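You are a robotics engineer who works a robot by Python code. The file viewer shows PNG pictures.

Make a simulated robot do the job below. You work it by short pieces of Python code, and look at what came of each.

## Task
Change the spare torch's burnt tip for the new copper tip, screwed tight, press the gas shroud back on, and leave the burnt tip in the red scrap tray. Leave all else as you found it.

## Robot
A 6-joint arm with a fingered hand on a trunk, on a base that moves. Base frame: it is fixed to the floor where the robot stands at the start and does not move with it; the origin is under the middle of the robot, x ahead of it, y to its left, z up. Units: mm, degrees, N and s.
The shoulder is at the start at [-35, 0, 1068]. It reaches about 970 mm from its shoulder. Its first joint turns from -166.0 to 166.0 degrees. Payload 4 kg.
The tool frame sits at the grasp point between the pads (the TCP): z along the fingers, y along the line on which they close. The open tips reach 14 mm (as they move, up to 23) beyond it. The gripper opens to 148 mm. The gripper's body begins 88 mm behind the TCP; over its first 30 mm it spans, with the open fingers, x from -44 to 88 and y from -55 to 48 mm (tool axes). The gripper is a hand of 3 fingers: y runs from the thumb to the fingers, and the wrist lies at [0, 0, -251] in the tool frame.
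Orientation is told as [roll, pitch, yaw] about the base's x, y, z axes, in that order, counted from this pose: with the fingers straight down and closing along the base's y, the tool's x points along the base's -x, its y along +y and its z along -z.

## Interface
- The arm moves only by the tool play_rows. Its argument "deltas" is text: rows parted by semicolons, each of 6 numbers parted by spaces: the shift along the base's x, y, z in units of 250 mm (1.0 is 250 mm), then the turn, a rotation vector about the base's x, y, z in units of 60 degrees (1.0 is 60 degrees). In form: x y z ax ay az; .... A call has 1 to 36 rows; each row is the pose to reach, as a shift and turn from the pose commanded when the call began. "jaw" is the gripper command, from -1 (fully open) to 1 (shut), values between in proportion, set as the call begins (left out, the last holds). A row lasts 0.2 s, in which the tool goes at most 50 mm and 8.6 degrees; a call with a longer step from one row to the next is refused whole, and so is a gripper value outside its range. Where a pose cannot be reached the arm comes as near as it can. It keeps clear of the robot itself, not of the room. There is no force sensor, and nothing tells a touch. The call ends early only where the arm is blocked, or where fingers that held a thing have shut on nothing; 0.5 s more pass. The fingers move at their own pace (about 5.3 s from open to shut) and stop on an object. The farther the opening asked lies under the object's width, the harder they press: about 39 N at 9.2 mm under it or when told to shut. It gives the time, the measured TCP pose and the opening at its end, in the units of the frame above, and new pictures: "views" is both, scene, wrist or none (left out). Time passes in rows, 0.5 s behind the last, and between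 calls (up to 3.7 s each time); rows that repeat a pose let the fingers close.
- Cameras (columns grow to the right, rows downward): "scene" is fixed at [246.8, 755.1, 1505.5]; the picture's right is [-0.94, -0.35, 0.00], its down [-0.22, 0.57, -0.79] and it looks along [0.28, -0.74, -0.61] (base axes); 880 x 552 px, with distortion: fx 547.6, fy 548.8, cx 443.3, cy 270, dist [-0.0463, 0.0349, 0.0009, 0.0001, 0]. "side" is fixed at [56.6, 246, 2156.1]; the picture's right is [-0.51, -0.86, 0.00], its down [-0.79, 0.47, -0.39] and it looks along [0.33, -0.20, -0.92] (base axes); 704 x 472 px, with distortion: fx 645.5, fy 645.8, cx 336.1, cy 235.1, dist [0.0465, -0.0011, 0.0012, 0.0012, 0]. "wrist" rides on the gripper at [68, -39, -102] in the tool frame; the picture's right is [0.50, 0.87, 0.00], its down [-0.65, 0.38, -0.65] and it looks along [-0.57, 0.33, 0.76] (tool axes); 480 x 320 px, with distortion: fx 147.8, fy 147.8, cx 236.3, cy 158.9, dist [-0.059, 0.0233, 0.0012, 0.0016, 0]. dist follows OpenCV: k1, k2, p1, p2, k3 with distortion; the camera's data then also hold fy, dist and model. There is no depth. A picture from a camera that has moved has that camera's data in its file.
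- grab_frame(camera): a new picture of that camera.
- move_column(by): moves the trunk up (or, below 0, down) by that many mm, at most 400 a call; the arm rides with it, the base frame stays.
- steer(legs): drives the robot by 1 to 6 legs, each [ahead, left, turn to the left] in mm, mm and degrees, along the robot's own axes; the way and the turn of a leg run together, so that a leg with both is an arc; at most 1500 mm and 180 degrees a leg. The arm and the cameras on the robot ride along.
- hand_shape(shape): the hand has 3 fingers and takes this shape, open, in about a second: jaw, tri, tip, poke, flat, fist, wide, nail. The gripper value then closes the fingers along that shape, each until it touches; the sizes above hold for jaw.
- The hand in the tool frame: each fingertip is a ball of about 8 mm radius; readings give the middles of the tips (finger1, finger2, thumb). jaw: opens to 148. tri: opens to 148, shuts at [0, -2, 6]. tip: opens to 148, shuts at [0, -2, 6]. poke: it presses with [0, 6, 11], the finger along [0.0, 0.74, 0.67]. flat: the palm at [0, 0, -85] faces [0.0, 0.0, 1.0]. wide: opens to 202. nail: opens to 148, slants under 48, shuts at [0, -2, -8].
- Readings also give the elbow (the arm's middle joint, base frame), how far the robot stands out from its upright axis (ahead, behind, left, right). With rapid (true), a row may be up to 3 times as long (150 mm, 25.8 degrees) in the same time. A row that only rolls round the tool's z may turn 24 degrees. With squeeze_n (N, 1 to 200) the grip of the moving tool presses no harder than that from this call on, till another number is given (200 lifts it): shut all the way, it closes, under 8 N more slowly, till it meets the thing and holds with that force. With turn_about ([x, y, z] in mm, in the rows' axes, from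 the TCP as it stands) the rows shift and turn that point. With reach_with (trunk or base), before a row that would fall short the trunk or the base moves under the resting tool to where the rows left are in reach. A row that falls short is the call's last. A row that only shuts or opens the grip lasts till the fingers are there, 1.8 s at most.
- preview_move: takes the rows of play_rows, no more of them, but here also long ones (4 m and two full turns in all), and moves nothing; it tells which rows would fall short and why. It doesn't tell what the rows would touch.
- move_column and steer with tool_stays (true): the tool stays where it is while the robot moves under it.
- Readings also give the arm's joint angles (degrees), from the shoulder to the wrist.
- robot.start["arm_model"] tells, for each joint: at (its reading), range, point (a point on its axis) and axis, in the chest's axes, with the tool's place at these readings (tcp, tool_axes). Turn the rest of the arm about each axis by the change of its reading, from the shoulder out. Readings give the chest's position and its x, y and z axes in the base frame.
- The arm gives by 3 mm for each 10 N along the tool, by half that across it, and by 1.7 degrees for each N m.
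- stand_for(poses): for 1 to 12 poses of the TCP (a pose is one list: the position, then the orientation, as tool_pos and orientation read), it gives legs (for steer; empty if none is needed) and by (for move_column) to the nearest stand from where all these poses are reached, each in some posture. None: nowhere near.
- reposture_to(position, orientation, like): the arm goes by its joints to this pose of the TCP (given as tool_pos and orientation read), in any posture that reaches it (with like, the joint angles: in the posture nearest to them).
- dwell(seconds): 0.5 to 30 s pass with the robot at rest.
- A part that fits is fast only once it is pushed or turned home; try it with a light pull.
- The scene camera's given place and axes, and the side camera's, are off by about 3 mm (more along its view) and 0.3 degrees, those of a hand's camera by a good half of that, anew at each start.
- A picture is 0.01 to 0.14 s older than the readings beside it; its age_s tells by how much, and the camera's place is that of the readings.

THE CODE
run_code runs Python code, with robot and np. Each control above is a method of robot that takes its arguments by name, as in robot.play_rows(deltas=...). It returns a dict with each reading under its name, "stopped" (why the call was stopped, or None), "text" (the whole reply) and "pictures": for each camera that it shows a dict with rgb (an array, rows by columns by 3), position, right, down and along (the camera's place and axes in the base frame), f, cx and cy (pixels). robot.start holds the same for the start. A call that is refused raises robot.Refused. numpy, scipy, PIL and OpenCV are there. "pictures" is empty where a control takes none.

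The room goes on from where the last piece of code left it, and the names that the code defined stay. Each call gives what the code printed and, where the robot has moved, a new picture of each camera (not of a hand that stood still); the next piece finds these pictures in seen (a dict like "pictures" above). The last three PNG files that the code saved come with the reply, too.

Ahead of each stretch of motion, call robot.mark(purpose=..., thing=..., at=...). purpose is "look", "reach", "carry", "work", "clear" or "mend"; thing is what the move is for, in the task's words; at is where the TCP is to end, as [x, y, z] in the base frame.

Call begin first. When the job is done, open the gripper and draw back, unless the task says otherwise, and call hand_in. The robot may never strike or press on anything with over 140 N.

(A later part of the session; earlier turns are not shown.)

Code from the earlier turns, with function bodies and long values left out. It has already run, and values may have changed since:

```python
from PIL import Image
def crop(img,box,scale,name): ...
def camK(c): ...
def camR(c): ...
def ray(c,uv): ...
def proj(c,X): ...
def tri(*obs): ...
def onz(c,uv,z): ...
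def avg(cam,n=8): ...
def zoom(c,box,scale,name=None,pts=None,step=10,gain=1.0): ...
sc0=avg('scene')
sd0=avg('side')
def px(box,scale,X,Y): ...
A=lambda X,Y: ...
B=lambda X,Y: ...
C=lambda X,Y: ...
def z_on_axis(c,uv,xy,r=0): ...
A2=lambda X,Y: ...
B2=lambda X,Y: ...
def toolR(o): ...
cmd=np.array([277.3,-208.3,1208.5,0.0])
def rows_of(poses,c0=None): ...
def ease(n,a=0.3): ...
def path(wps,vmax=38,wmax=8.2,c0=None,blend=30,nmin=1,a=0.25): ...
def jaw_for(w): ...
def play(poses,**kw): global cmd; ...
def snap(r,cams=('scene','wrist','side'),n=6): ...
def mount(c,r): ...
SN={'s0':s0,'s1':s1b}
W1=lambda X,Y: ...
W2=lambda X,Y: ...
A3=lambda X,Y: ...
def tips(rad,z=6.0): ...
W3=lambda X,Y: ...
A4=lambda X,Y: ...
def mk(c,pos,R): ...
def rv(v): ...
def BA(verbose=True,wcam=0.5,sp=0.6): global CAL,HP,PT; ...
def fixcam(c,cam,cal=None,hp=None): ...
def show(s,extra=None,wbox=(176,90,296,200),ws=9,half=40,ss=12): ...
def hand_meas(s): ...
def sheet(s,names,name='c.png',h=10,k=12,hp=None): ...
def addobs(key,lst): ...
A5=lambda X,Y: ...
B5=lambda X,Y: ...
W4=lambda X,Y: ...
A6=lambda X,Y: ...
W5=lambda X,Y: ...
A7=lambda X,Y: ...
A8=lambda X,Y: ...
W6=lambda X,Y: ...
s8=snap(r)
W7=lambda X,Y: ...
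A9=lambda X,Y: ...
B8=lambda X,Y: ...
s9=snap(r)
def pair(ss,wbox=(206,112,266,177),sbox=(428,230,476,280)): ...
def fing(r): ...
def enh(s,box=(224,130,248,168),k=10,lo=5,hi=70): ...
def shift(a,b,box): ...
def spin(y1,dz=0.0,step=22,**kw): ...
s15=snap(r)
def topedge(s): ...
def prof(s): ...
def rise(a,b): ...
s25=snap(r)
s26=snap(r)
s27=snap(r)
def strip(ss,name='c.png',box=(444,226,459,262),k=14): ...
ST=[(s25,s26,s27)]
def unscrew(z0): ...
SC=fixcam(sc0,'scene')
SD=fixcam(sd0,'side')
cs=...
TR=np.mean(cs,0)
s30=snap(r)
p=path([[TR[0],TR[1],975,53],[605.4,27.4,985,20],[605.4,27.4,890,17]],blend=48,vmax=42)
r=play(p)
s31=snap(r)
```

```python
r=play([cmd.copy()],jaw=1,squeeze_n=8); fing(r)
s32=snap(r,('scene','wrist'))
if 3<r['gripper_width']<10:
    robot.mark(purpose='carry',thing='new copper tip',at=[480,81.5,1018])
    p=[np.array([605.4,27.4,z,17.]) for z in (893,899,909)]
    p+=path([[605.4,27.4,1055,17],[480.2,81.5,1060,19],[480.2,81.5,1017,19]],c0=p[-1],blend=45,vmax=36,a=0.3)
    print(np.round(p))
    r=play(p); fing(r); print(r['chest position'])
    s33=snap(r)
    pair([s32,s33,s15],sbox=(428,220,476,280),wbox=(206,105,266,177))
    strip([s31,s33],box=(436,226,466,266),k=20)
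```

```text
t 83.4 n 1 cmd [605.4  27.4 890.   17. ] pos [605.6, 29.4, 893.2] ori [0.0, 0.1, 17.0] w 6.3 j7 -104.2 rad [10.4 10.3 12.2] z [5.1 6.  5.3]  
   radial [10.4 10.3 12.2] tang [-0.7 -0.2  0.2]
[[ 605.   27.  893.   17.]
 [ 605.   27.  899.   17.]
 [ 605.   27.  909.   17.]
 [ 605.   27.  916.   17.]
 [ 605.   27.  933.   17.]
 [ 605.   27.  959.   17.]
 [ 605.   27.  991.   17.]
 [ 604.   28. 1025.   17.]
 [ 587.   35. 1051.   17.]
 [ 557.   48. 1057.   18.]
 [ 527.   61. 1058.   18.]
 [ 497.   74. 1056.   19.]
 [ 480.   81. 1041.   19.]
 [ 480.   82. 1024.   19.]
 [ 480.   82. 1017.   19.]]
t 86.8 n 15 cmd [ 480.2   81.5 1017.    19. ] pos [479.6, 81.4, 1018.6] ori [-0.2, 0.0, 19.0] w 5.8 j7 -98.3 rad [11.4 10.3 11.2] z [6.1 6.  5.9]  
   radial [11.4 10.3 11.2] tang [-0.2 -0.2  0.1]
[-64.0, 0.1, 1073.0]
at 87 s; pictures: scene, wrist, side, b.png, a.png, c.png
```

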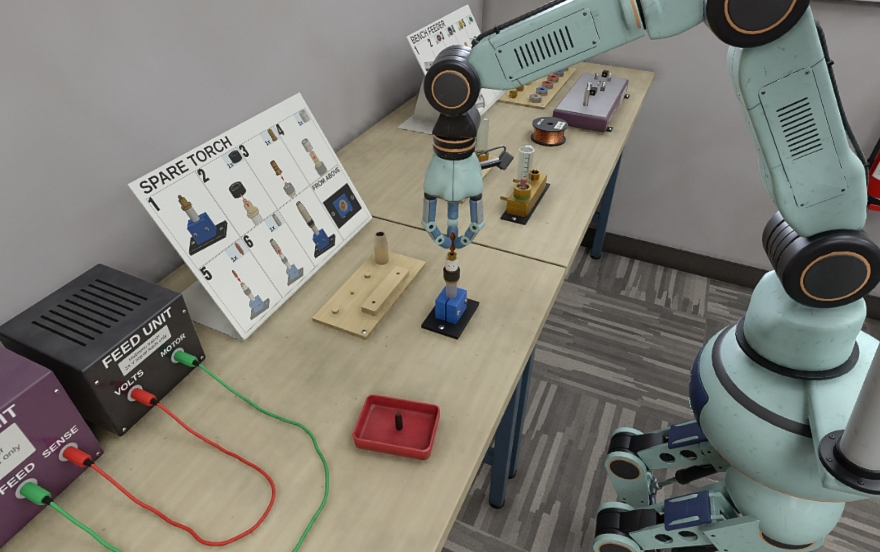

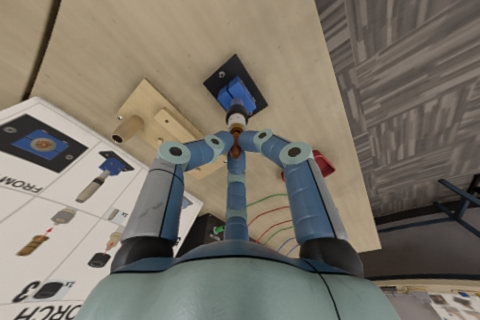

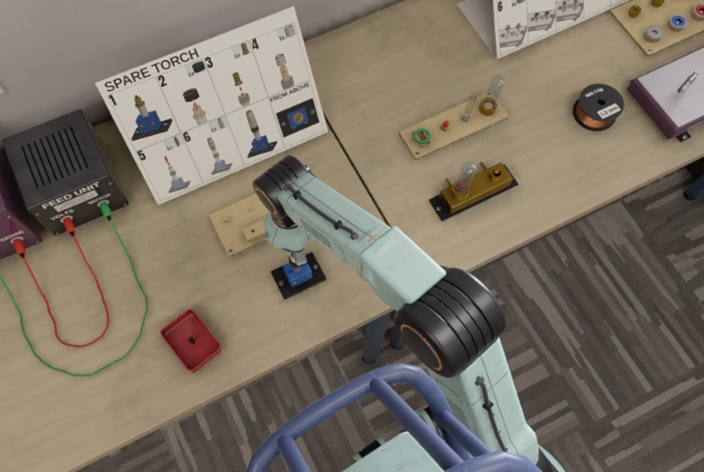

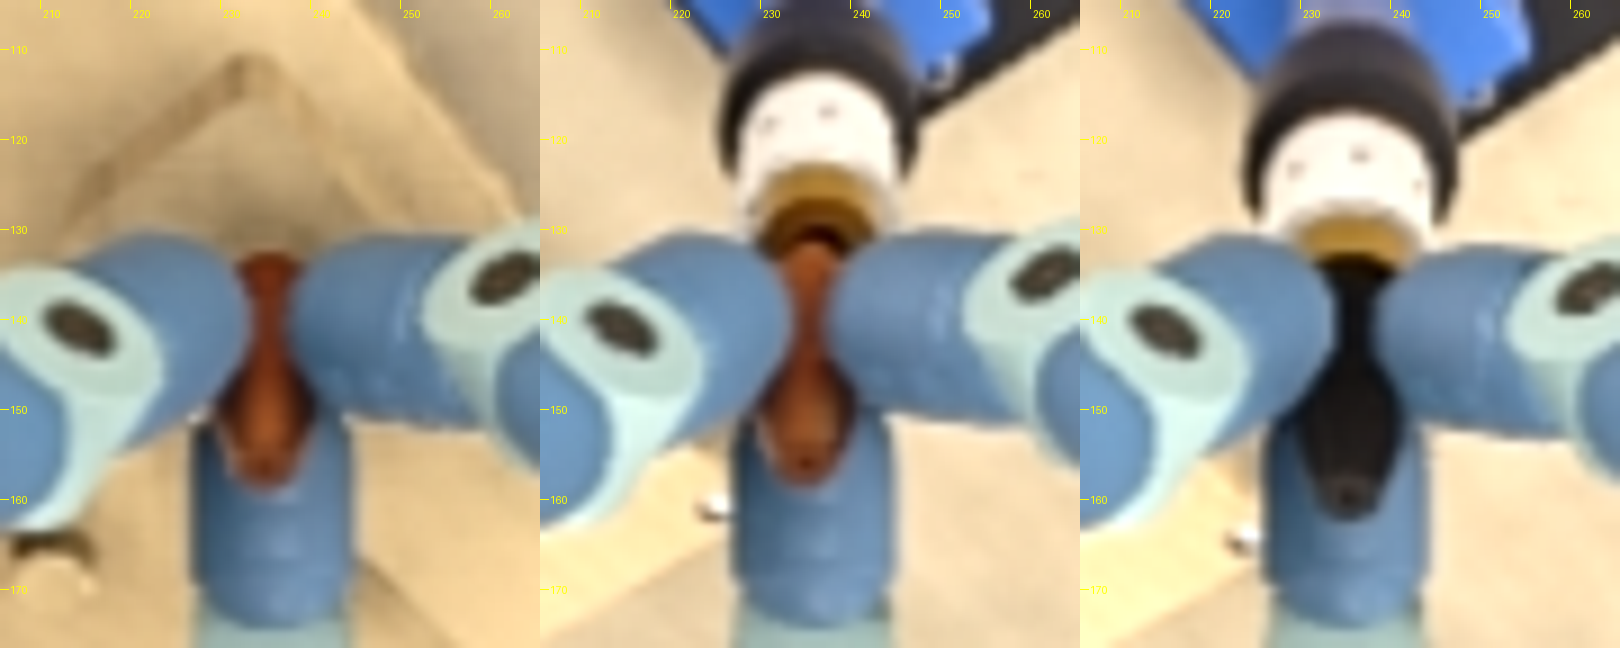

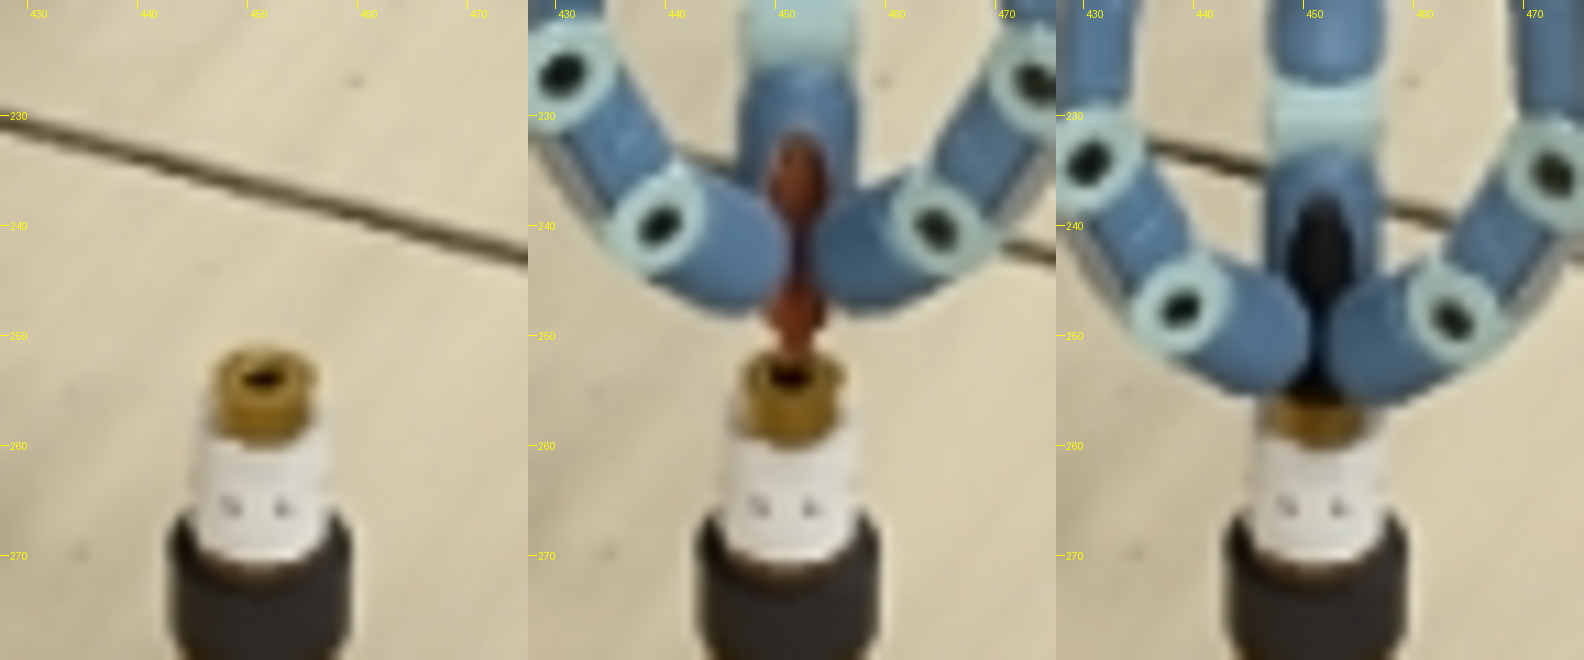

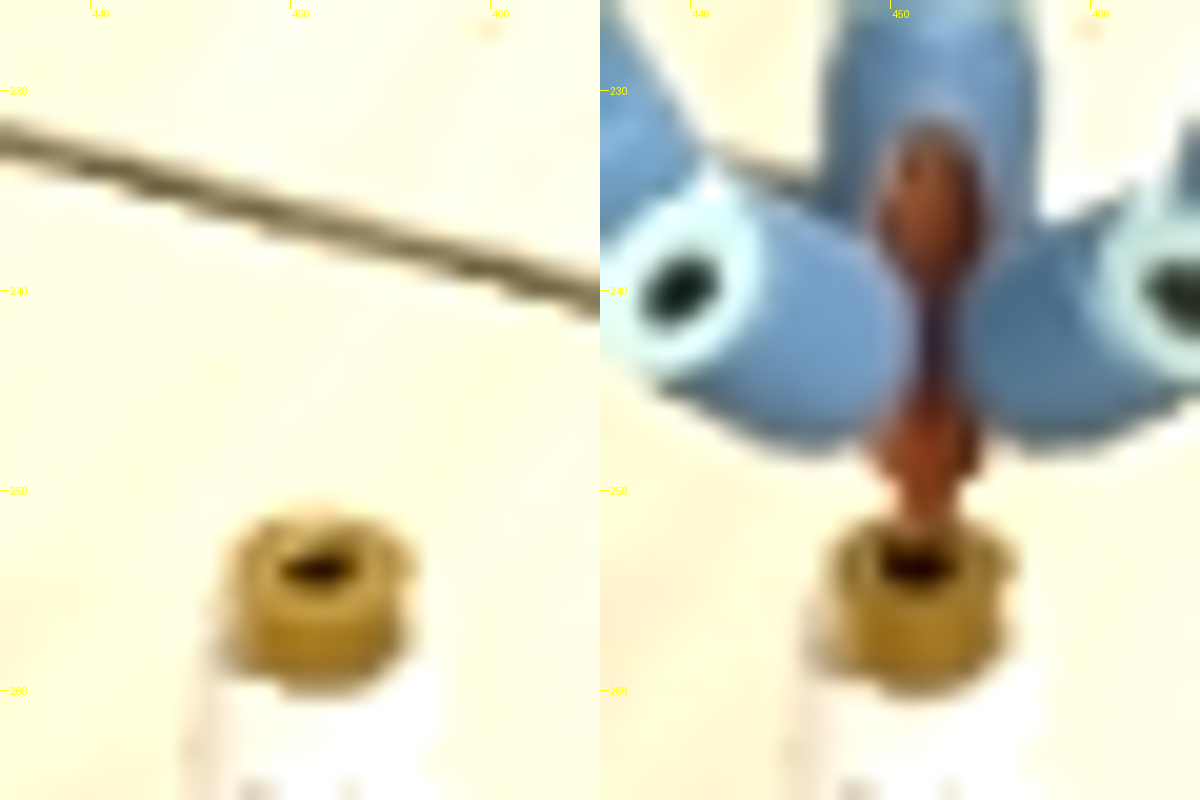

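```python
zoom(s33['wrist'],(218,108,254,164),18,'a.png',step=5,gain=1.2)
a=s33['wrist']['rgb']; red=np.clip((a[...,0]-a[...,2])/(a.sum(2)+20),0,None)
for y in list(range(122,137))+list(range(146,159)):
    w=np.clip(red[y,226:246]-0.10,0,None); print(y,round((w*np.arange(226,246)).sum()/max(w.sum(),1e-6),2),round(w.sum(),2),end=' | ')
print()
g=a.mean(2)
for y in range(110,124,2):
    row=g[y]; 
    l=[x+(row[x]-85)/(row[x]-row[x+1]) for x in range(220,252) if (row[x]-85)*(row[x+1]-85)<0]; print(y,np.round(l,2))
a=s33['scene']['rgb']; red=(a[...,0]-a[...,1])/(a.sum(2)+20)
for y in list(range(232,240))+list(range(246,253)):
    w=np.clip(red[y,445:459]-0.04,0,None); print(y,round((w*np.arange(445,459)).sum()/max(w.sum(),1e-6),2),round(w.sum(),2),end=' | ')
print(); print(s33['scene']['rgb'][247:257,446:458,1].round(0).astype(int)); print(s31['scene']['rgb'][251:257,446:458,1].round(0).astype(int))
zoom(s33['scene'],(385,405,413,437),20,'b.png',step=5,gain=1.4)
```

```text
122 226.36 0.06 | 123 234.8 0.28 | 124 236.27 1.12 | 125 236.35 1.74 | 126 236.42 1.99 | 127 236.48 2.99 | 128 236.45 3.59 | 129 236.35 3.32 | 130 236.28 3.83 | 131 235.78 3.83 | 132 235.52 2.7 | 133 235.31 1.81 | 134 235.42 1.44 | 135 235.48 1.29 | 136 235.43 1.0 | 146 235.43 1.45 | 147 235.31 1.62 | 148 235.36 1.82 | 149 235.09 1.94 | 150 234.88 1.95 | 151 234.81 1.94 | 152 234.82 1.76 | 153 234.78 1.59 | 154 234.94 1.61 | 155 235.01 1.38 | 156 234.93 1.28 | 157 234.83 0.6 | 158 234.69 0.02 | 
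110 [224.1  247.22 251.42]
112 [225.9  250.4  251.37]
114 [225.64 231.91 241.12]
116 [225.35 229.64 243.49 251.74]
118 [225.04 228.62 244.6  248.55]
120 [225.08 227.9  244.79 247.72]
122 [225.41 227.65 245.22 247.38]
232 0.0 0.0 | 233 452.06 0.17 | 234 452.16 0.46 | 235 452.24 0.63 | 236 452.22 0.8 | 237 452.2 0.83 | 238 452.32 0.66 | 239 452.18 0.39 | 246 452.15 0.55 | 247 452.12 0.86 | 248 452.0 1.03 | 249 451.94 0.92 | 250 451.84 0.6 | 251 451.78 0.47 | 252 451.65 0.49 | 
[[ 75  74  78  76  64  40  29  34  30  72  72  65]
 [ 96 102 120  87  54  42  36  35  29 106 124  95]
 [154 157 164 131  64  41  37  32  48 139 162 154]
 [164 165 165 167 129  48  38  49 148 167 162 162]
 [164 164 162 152 120  56  42  66 148 163 162 161]
 [164 156 124  82  66  62  48  54  91 124 155 166]
 [161 127  78  72  29  30  26  46  70  75 119 167]
 [160 116  69  78  19   5   5  31  72  71 104 169]
 [148 116  78  74  62  45  44  66  75  80 140 171]
 [133 122  91  73  71  74  76  75  73  84 144 170]]
[[171 172 169 158 150 146 143 154 160 165 166 165]
 [171 164 136  98 109 116 103  94 107 135 161 168]
 [168 139  97  94 105  78  58  67  93  95 131 170]
 [168 129  92  99  43  16  13  46  94  92 117 171]
 [153 121  95  97  82  64  63  88 100  98 140 174]
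 [143 124  93  88  95  96  96  96  87  89 139 170]]
at 87 s; pictures: a.png, b.png
```

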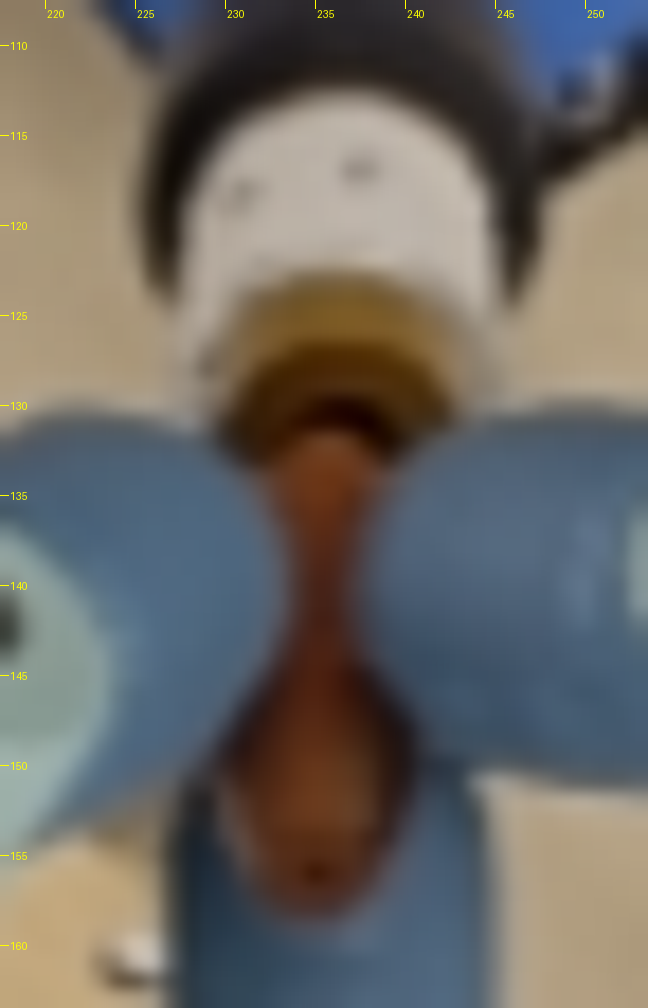

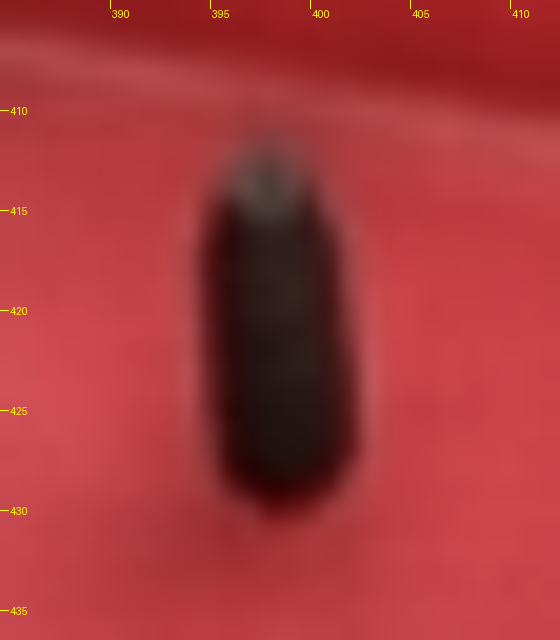

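```python
robot.mark(purpose='carry',thing='new copper tip',at=[480,82.5,1009])
r=play([[480.3,82.9,1016,19],[480.3,82.9,1014,19]]); print(r['chest position'])
s34=snap(r,('scene','wrist'))
def align(s):
    a=s['wrist']['rgb']; red=np.clip((a[...,0]-a[...,2])/(a.sum(2)+20),0,None)
    for y in list(range(124,137))+list(range(150,159)):
        w=np.clip(red[y,226:246]-0.10,0,None); print(y,round((w*np.arange(226,246)).sum()/max(w.sum(),1e-6),2),end=' | ')
    print()
    a=s['scene']['rgb']; red=(a[...,0]-a[...,1])/(a.sum(2)+20)
    for y in list(range(233,243))+list(range(247,256)):
        w=np.clip(red[y,445:459]-0.04,0,None); print(y,round((w*np.arange(445,459)).sum()/max(w.sum(),1e-6),2),end=' | ')
    print()
align(s34)
def wstrip(ss,name='b.png',box=(218,108,254,168),k=12):
    ims=[zoom(s['wrist'],box,k,step=10,gain=1.3) for s in ss]
    im=Image.new('RGB',(ims[0].width*len(ims),ims[0].height)); [im.paste(i,(i.width*j,0)) for j,i in enumerate(ims)]; im.save(name)
wstrip([s33,s34]); strip([s33,s34],box=(436,226,466,266),k=18)
```

```text
t 87.6 n 2 cmd [ 480.3   82.9 1014.    19. ] pos [478.7, 82.7, 1015.7] ori [-0.2, -0.1, 19.0] w 5.7 j7 -98.1 rad [11.4 10.3 11.2] z [6.1 6.  5.9]  
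[-64.0, 0.1, 1073.0]
124 235.25 | 125 235.68 | 126 235.78 | 127 235.86 | 128 235.85 | 129 235.77 | 130 235.63 | 131 235.51 | 132 235.27 | 133 235.39 | 134 235.54 | 135 235.51 | 136 235.47 | 150 234.93 | 151 234.93 | 152 234.97 | 153 234.95 | 154 235.04 | 155 235.04 | 156 234.95 | 157 234.88 | 158 235.0 | 
233 0.0 | 234 452.0 | 235 452.01 | 236 452.07 | 237 452.14 | 238 452.13 | 239 452.14 | 240 452.22 | 241 452.15 | 242 452.23 | 247 452.03 | 248 451.98 | 249 451.98 | 250 451.86 | 251 451.88 | 252 451.61 | 253 451.8 | 254 451.66 | 255 451.48 |
at 88 s; pictures: scene, wrist, side, b.png, c.png
```

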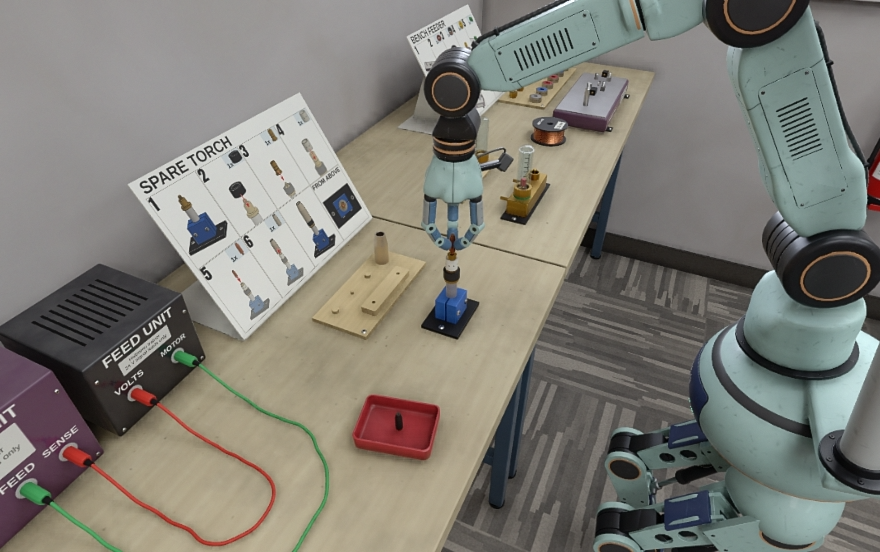

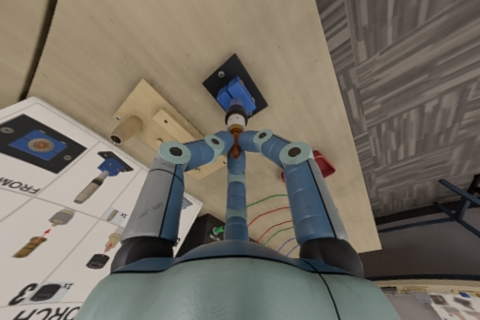

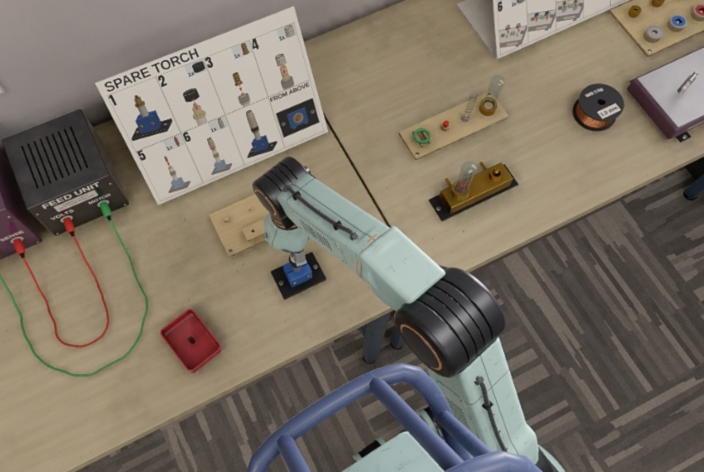

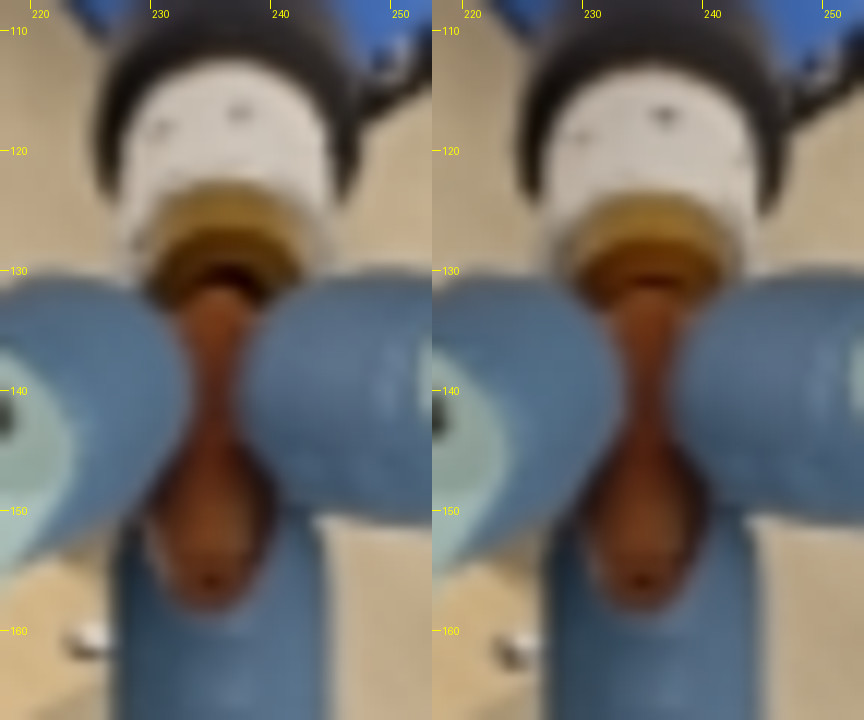

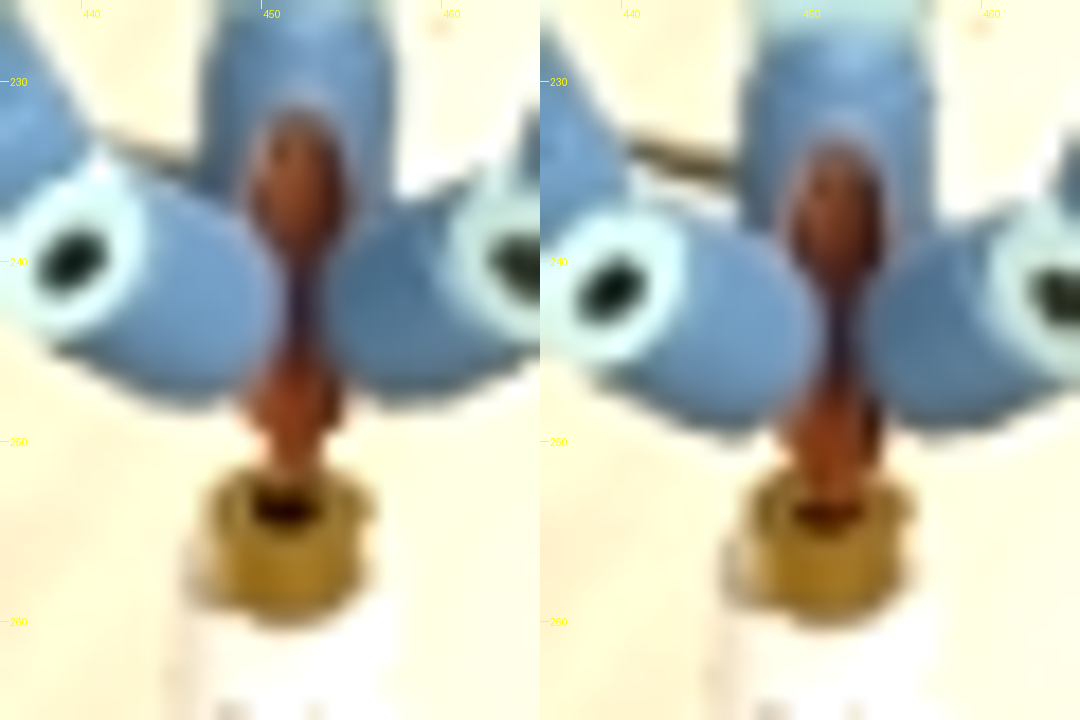

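```python
r=play([[480.5,83.1,1012,19],[480.5,83.1,1010,19],[480.5,82.9,1008.5,19]]); print(r['chest position'])
s35=snap(r,('scene','wrist')); align(s35)
wstrip([s34,s35]); strip([s34,s35,s15],box=(436,226,466,266),k=16)
```

```text
t 88.6 n 3 cmd [ 480.5   82.9 1008.5   19. ] pos [480.0, 83.9, 1012.4] ori [-0.2, -0.1, 19.0] w 5.9 j7 -98.0 rad [10.  10.3 11.2] z [6.  6.  5.9]  
[-64.1, -0.1, 1073.0]
124 226.0 | 125 235.51 | 126 235.58 | 127 235.53 | 128 235.47 | 129 235.54 | 130 235.52 | 131 235.52 | 132 235.32 | 133 235.31 | 134 235.57 | 135 235.58 | 136 235.51 | 150 235.27 | 151 235.17 | 152 235.26 | 153 235.31 | 154 235.48 | 155 235.25 | 156 235.25 | 157 235.24 | 158 235.0 | 
233 0.0 | 234 0.0 | 235 0.0 | 236 451.7 | 237 451.7 | 238 451.73 | 239 451.73 | 240 451.81 | 241 451.87 | 242 451.93 | 247 452.0 | 248 451.78 | 249 451.8 | 250 451.72 | 251 451.52 | 252 451.49 | 253 451.47 | 254 451.46 | 255 451.29 |
at 89 s; pictures: scene, wrist, side, b.png, c.png
```

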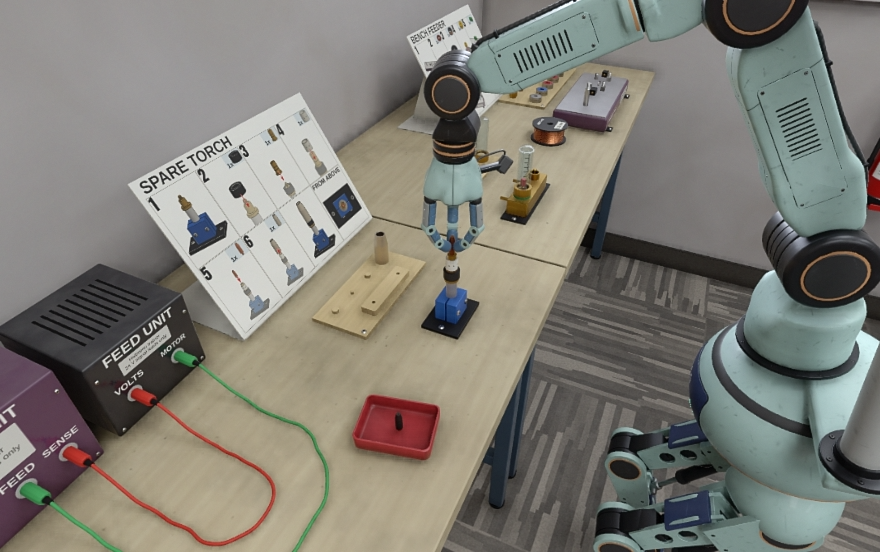

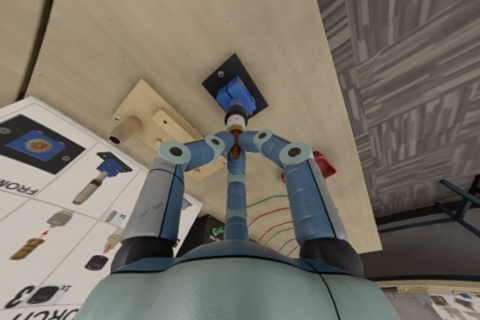

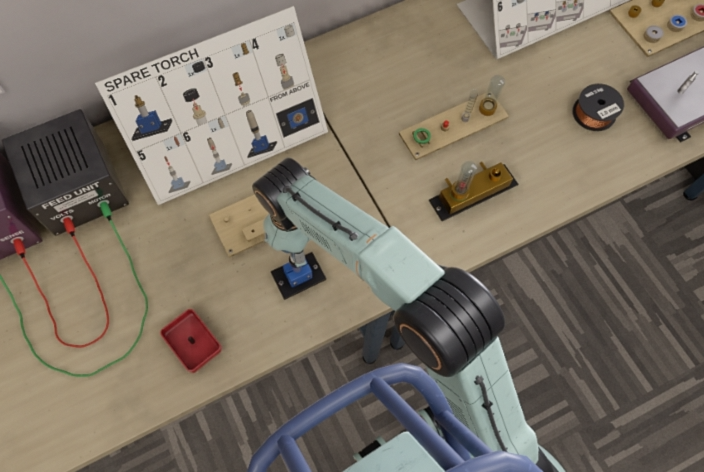

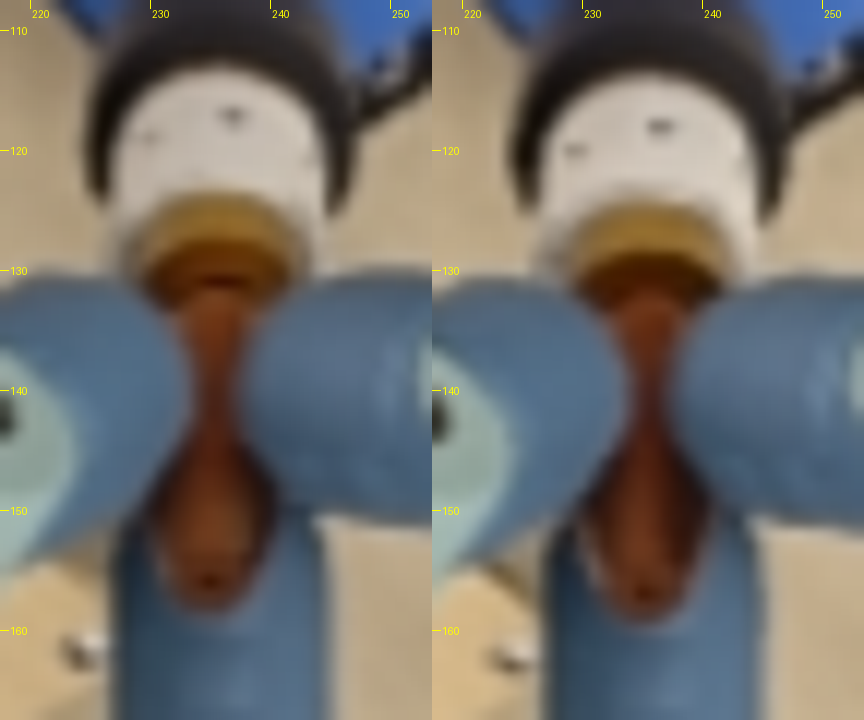

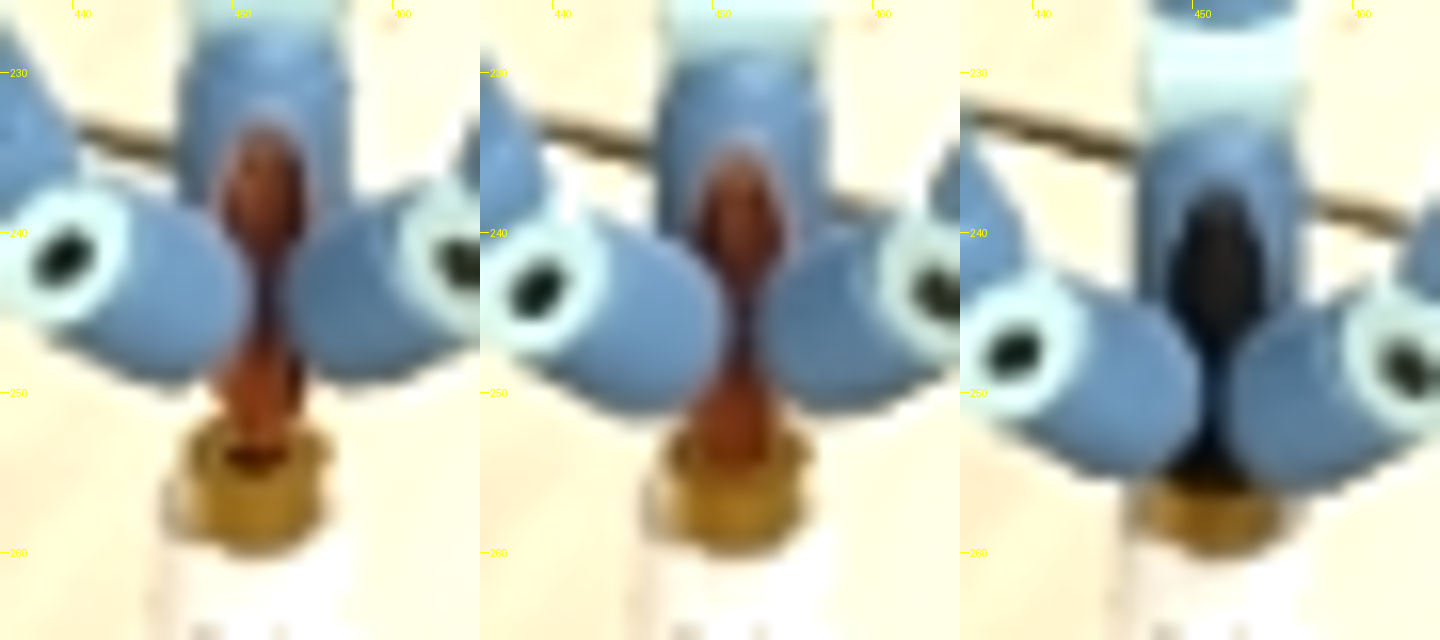

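```python
def spin2(tgt,step=23.5,**kw):
    c=cmd.copy(); tgt=np.array(tgt,float); D=tgt[3]-c[3]; n=int(np.ceil(abs(D)/step))
    while np.diff(np.r_[0,ease(n,min(0.4,1.5/n))]).max()*abs(D)>step: n+=1
    r=play([c+(tgt-c)*s for s in ease(n,min(0.4,1.5/n))],**kw); fing(r); print('   chest',r['chest position']); return r
robot.mark(purpose='work',thing='new copper tip',at=[480,82,1008])
r=spin2([480.2,82.0,1007.8,-246],step=20)
s36=snap(r,('scene','wrist'))
wstrip([s35,s36,ST[-1][1]]); strip([s35,s36,ST[-1][1]],box=(436,226,466,266),k=16)
rise(s35,s36)
```

```text
t 92.1 n 15 cmd [ 480.2   82.  1007.8 -246. ] pos [478.8, 82.9, 1010.2] ori [-0.1, -0.1, 114.0] w 7.6 j7 166.6 rad [10.8 11.2 10.7] z [4.9 4.4 5. ]  
   radial [10.8 11.2 10.7] tang [ 0.2 -0.2  0.4]
   chest [-64.2, 0.1, 1073.0]
top (array([0.22, 5.91]), 0.87) ring (array([0.11, 0.4 ]), 0.98) hand in scene (array([0.35, 0.54]), 0.98)
at 92 s; pictures: scene, wrist, side, b.png, c.png
```

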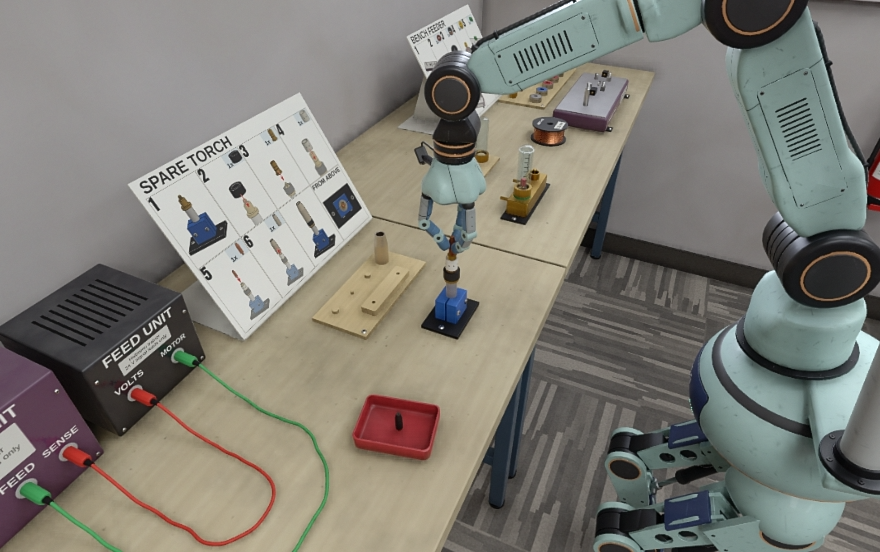

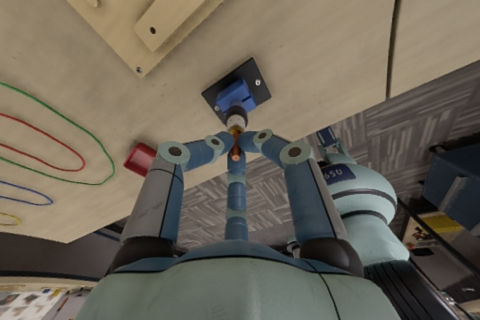

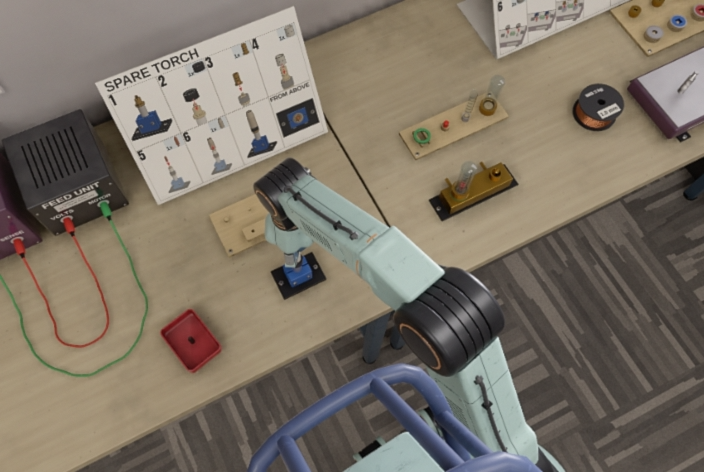

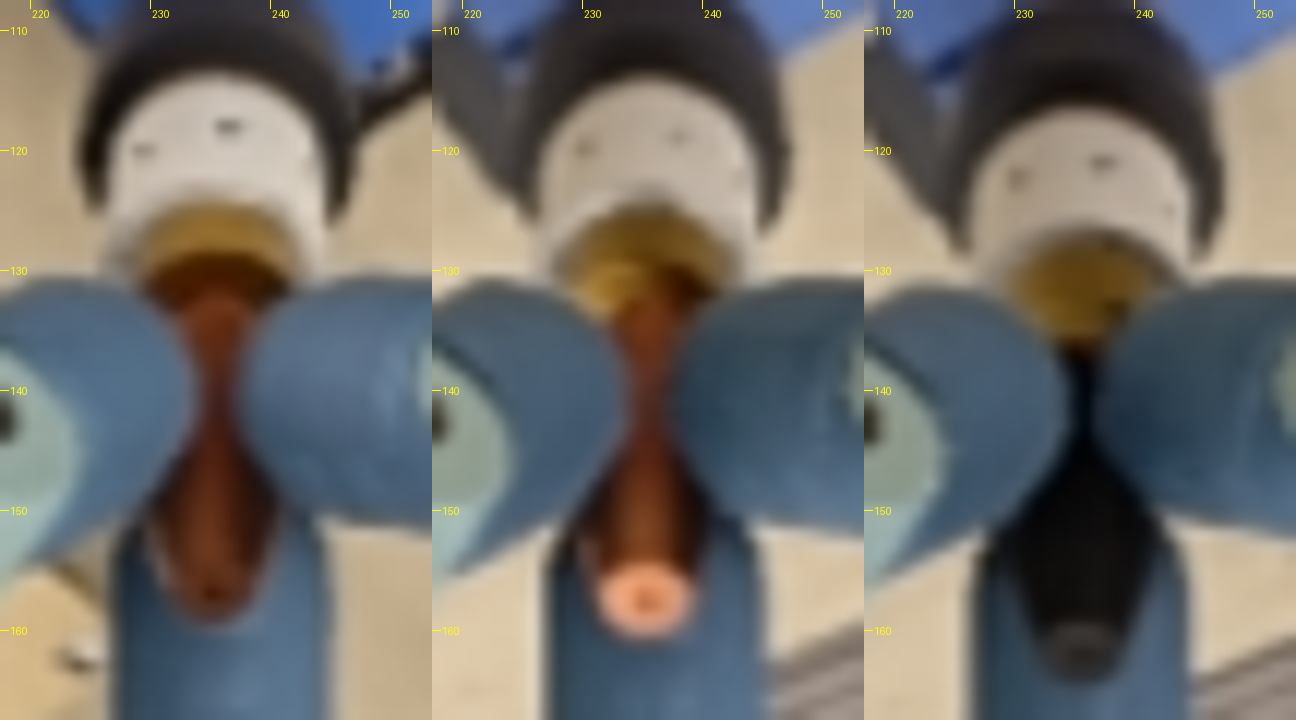

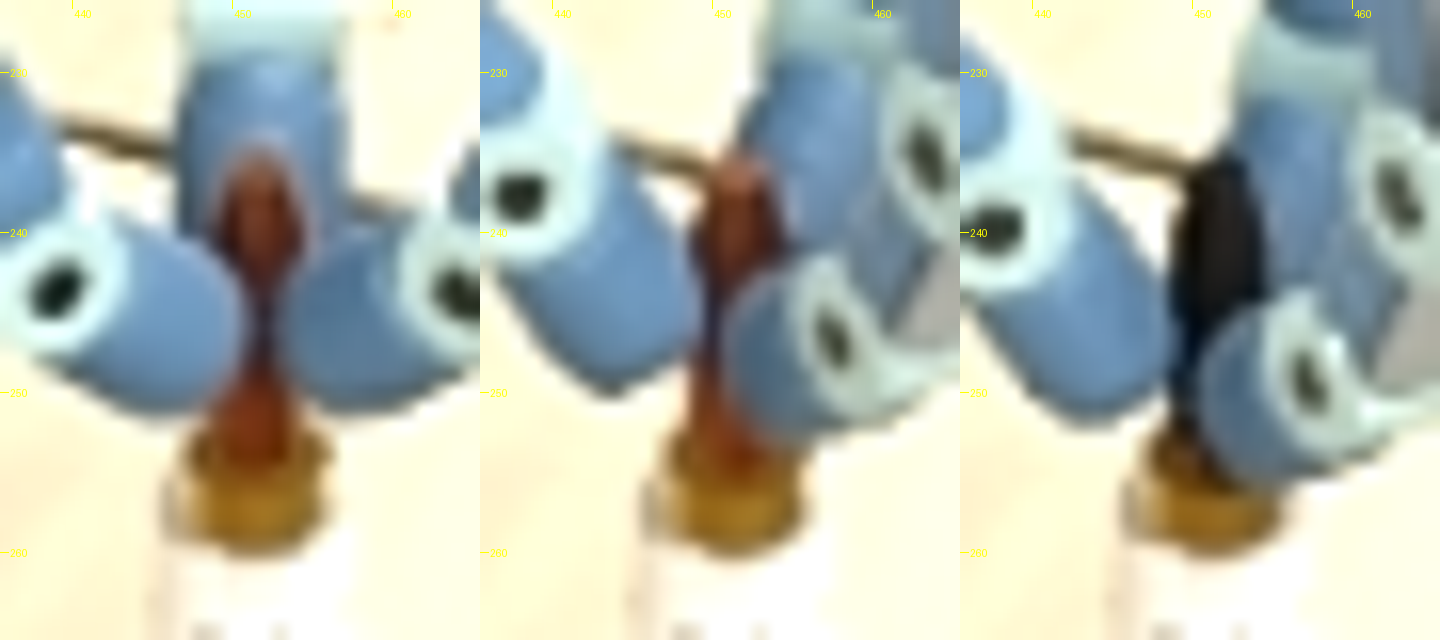

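```python
SS=[]
def rewind(z,y1=87):
    c=cmd.copy(); D=y1-c[3]; n=int(np.ceil((abs(D)-29)/23.7))
    dy=np.r_[4,15,[(abs(D)-29)/n]*n,10]; s=np.cumsum(dy)/abs(D)
    tgt=np.array([480.2,81.8,z,y1]); return play([c+(tgt-c)*k for k in s],jaw=jaw_for(18))
def tipv(s):
    a=s['scene']['rgb']; red=((a[...,0]-a[...,1]))[228:244,450:454].mean(1); return red.round(0)
def screw(z0):
    robot.mark(purpose='work',thing='new copper tip',at=[480,82,z0-1.5])
    r=rewind(z0); a=snap(r,('scene','wrist'))
    r=play([cmd.copy()],jaw=1,squeeze_n=8); b=snap(r,('scene','wrist'))
    assert r['gripper_width']>2.5
    r=spin2([480.2,81.8,z0-1.5,-246]); c=snap(r,('scene','wrist'))
    SS.append((a,b,c)); print(tipv(c))
    wstrip([a,c]); strip([s36]+[t[2] for t in SS][-4:]+[s9])
print(tipv(s35));print(tipv(s36))
screw(1006.5)
```

```text
[-23. -24. -25. -25. -24. -22. -14.  -0.  14.  23.  27.  29.  28.  24.  17.  10.]
[ 3.  3.  2.  1. -1. -3. -1.  9. 21. 27. 27. 27. 26. 25. 19. 12.]
t 95.7 n 16 cmd [ 480.2   81.8 1006.5   87. ] pos [479.9, 82.9, 1007.2] ori [0.2, 0.0, 87.4] w 18.1 j7 -166.5 rad [16.3 16.3 16.9] z [6.5 6.7 6.1]  
t 97.0 n 1 cmd [ 480.2   81.8 1006.5   87. ] pos [480.0, 83.5, 1007.8] ori [0.1, 0.0, 87.2] w 6.7 j7 -166.4 rad [10.3  9.7 11.7] z [4.8 6.6 5.3]  
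t 100.6 n 16 cmd [ 480.2   81.8 1005.  -246. ] pos [478.1, 84.1, 1007.3] ori [-0.1, -0.1, 113.8] w 7.3 j7 166.8 rad [11.1  9.7 11.7] z [5.3 6.6 5.3]  
   radial [11.1  9.7 11.7] tang [-0.   0.4 -0.4]
   chest [-63.9, 0.6, 1073.0]
[ 6.  5.  4.  4.  4.  3.  3.  8. 18. 25. 27. 28. 29. 30. 30. 28.]
at 101 s; pictures: scene, wrist, side, b.png, c.png
```

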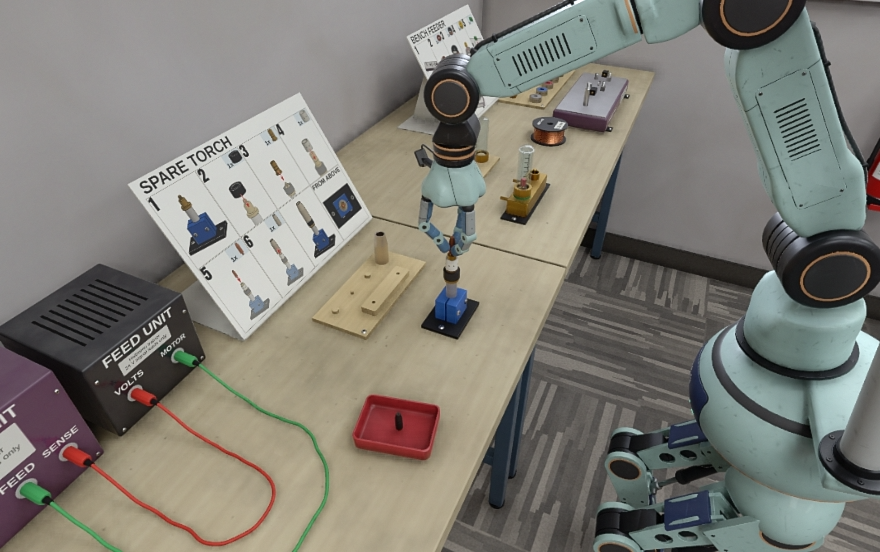

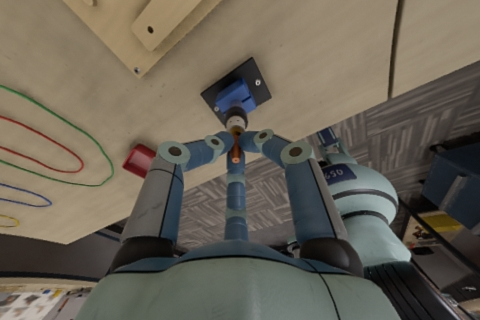

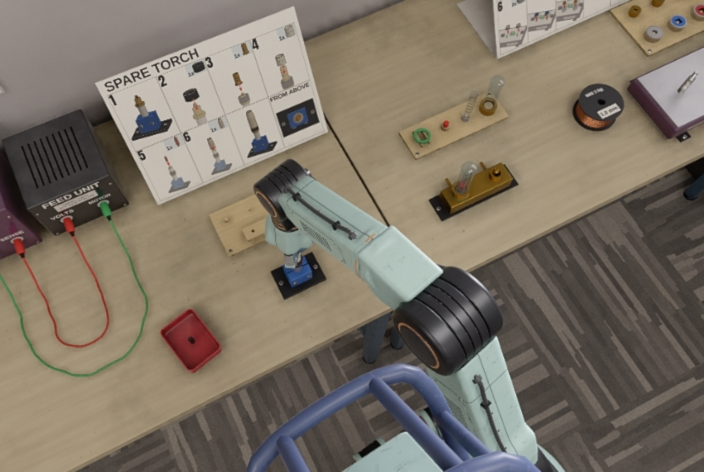

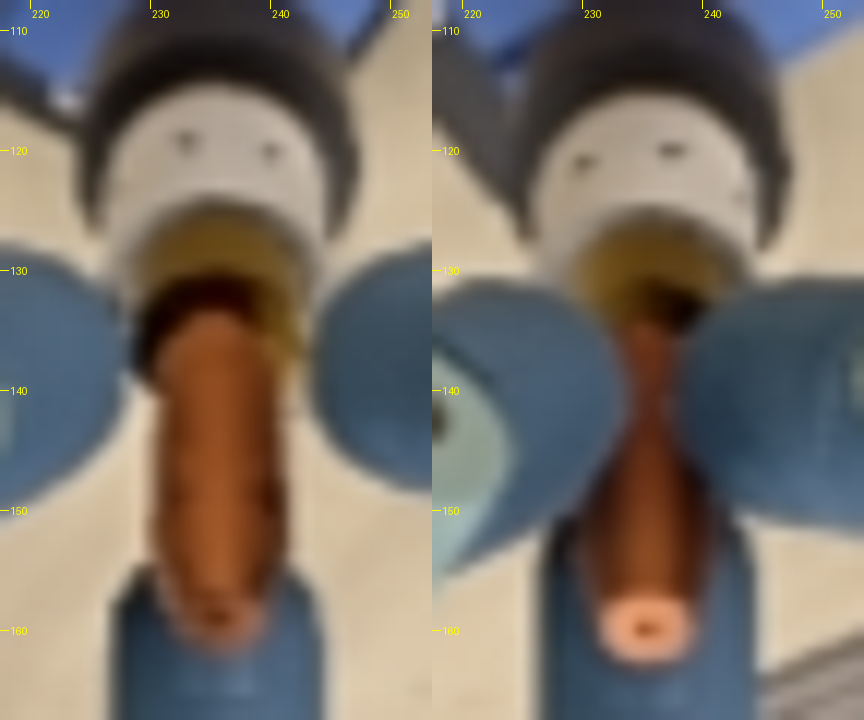

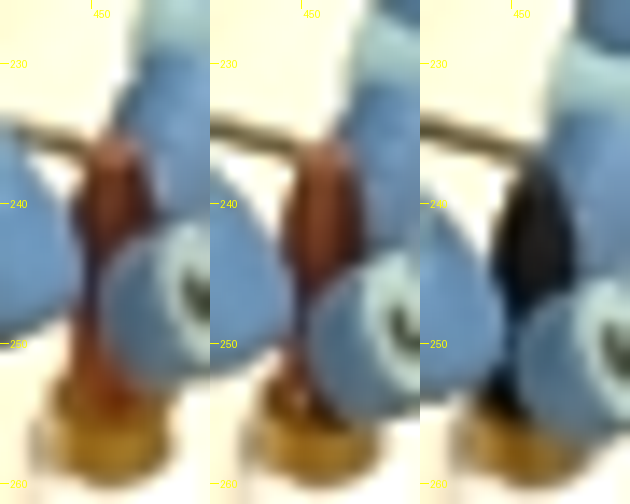

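```python
screw(1005.3)
screw(1004.3)
```

```text
t 104.1 n 16 cmd [ 480.2   81.8 1005.3   87. ] pos [480.6, 82.9, 1008.2] ori [0.3, 0.0, 87.3] w 17.6 j7 -166.7 rad [15.8 17.4 16. ] z [4.8 5.6 6.4]  
t 105.2 n 1 cmd [ 480.2   81.8 1005.3   87. ] pos [480.7, 83.0, 1007.8] ori [0.2, 0.0, 87.2] w 6.7 j7 -166.4 rad [11.1 11.1 10.2] z [6.2 6.2 6.6]  
t 108.9 n 16 cmd [ 480.2   81.8 1003.8 -246. ] pos [479.9, 82.8, 1006.6] ori [0.1, 0.0, 114.0] w 6.9 j7 166.8 rad [11.1 10.6 11.3] z [6.2 6.2 5.8]  
   radial [11.  10.6 11.3] tang [-1.1  0.4 -0. ]
   chest [-64.0, 0.1, 1073.0]
[ 3.  2.  1.  1.  1. -1. -2. -0.  8. 19. 26. 28. 30. 31. 31. 30.]
t 112.6 n 16 cmd [ 480.2   81.8 1004.3   87. ] pos [478.9, 82.6, 1005.2] ori [-0.1, -0.2, 87.2] w 18.0 j7 -166.7 rad [16.5 17.1 17.4] z [5.4 6.4 6. ]  
t 113.8 n 1 cmd [ 480.2   81.8 1004.3   87. ] pos [479.0, 82.6, 1004.9] ori [-0.1, -0.3, 86.9] w 7.4 j7 -166.5 rad [10.6 11.7 10.5] z [5.1 6.7 5.6]  
t 118.0 n 16 cmd [ 480.2   81.8 1002.8 -246. ] pos [479.2, 82.7, 1004.9] ori [0.2, -0.2, 114.4] w 7.0 j7 166.2 rad [10.5 10.5 10.5] z [5.3 5.4 5.6]  
   radial [10.5 10.5 10.5] tang [ 1.1 -0.3  0.3]
   chest [-63.5, 0.2, 1073.0]
[ 6.  5.  5.  4.  4.  4.  4.  4.  9. 18. 25. 29. 31. 33. 33. 33.]
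at 118 s; pictures: scene, wrist, side, b.png, c.png
```

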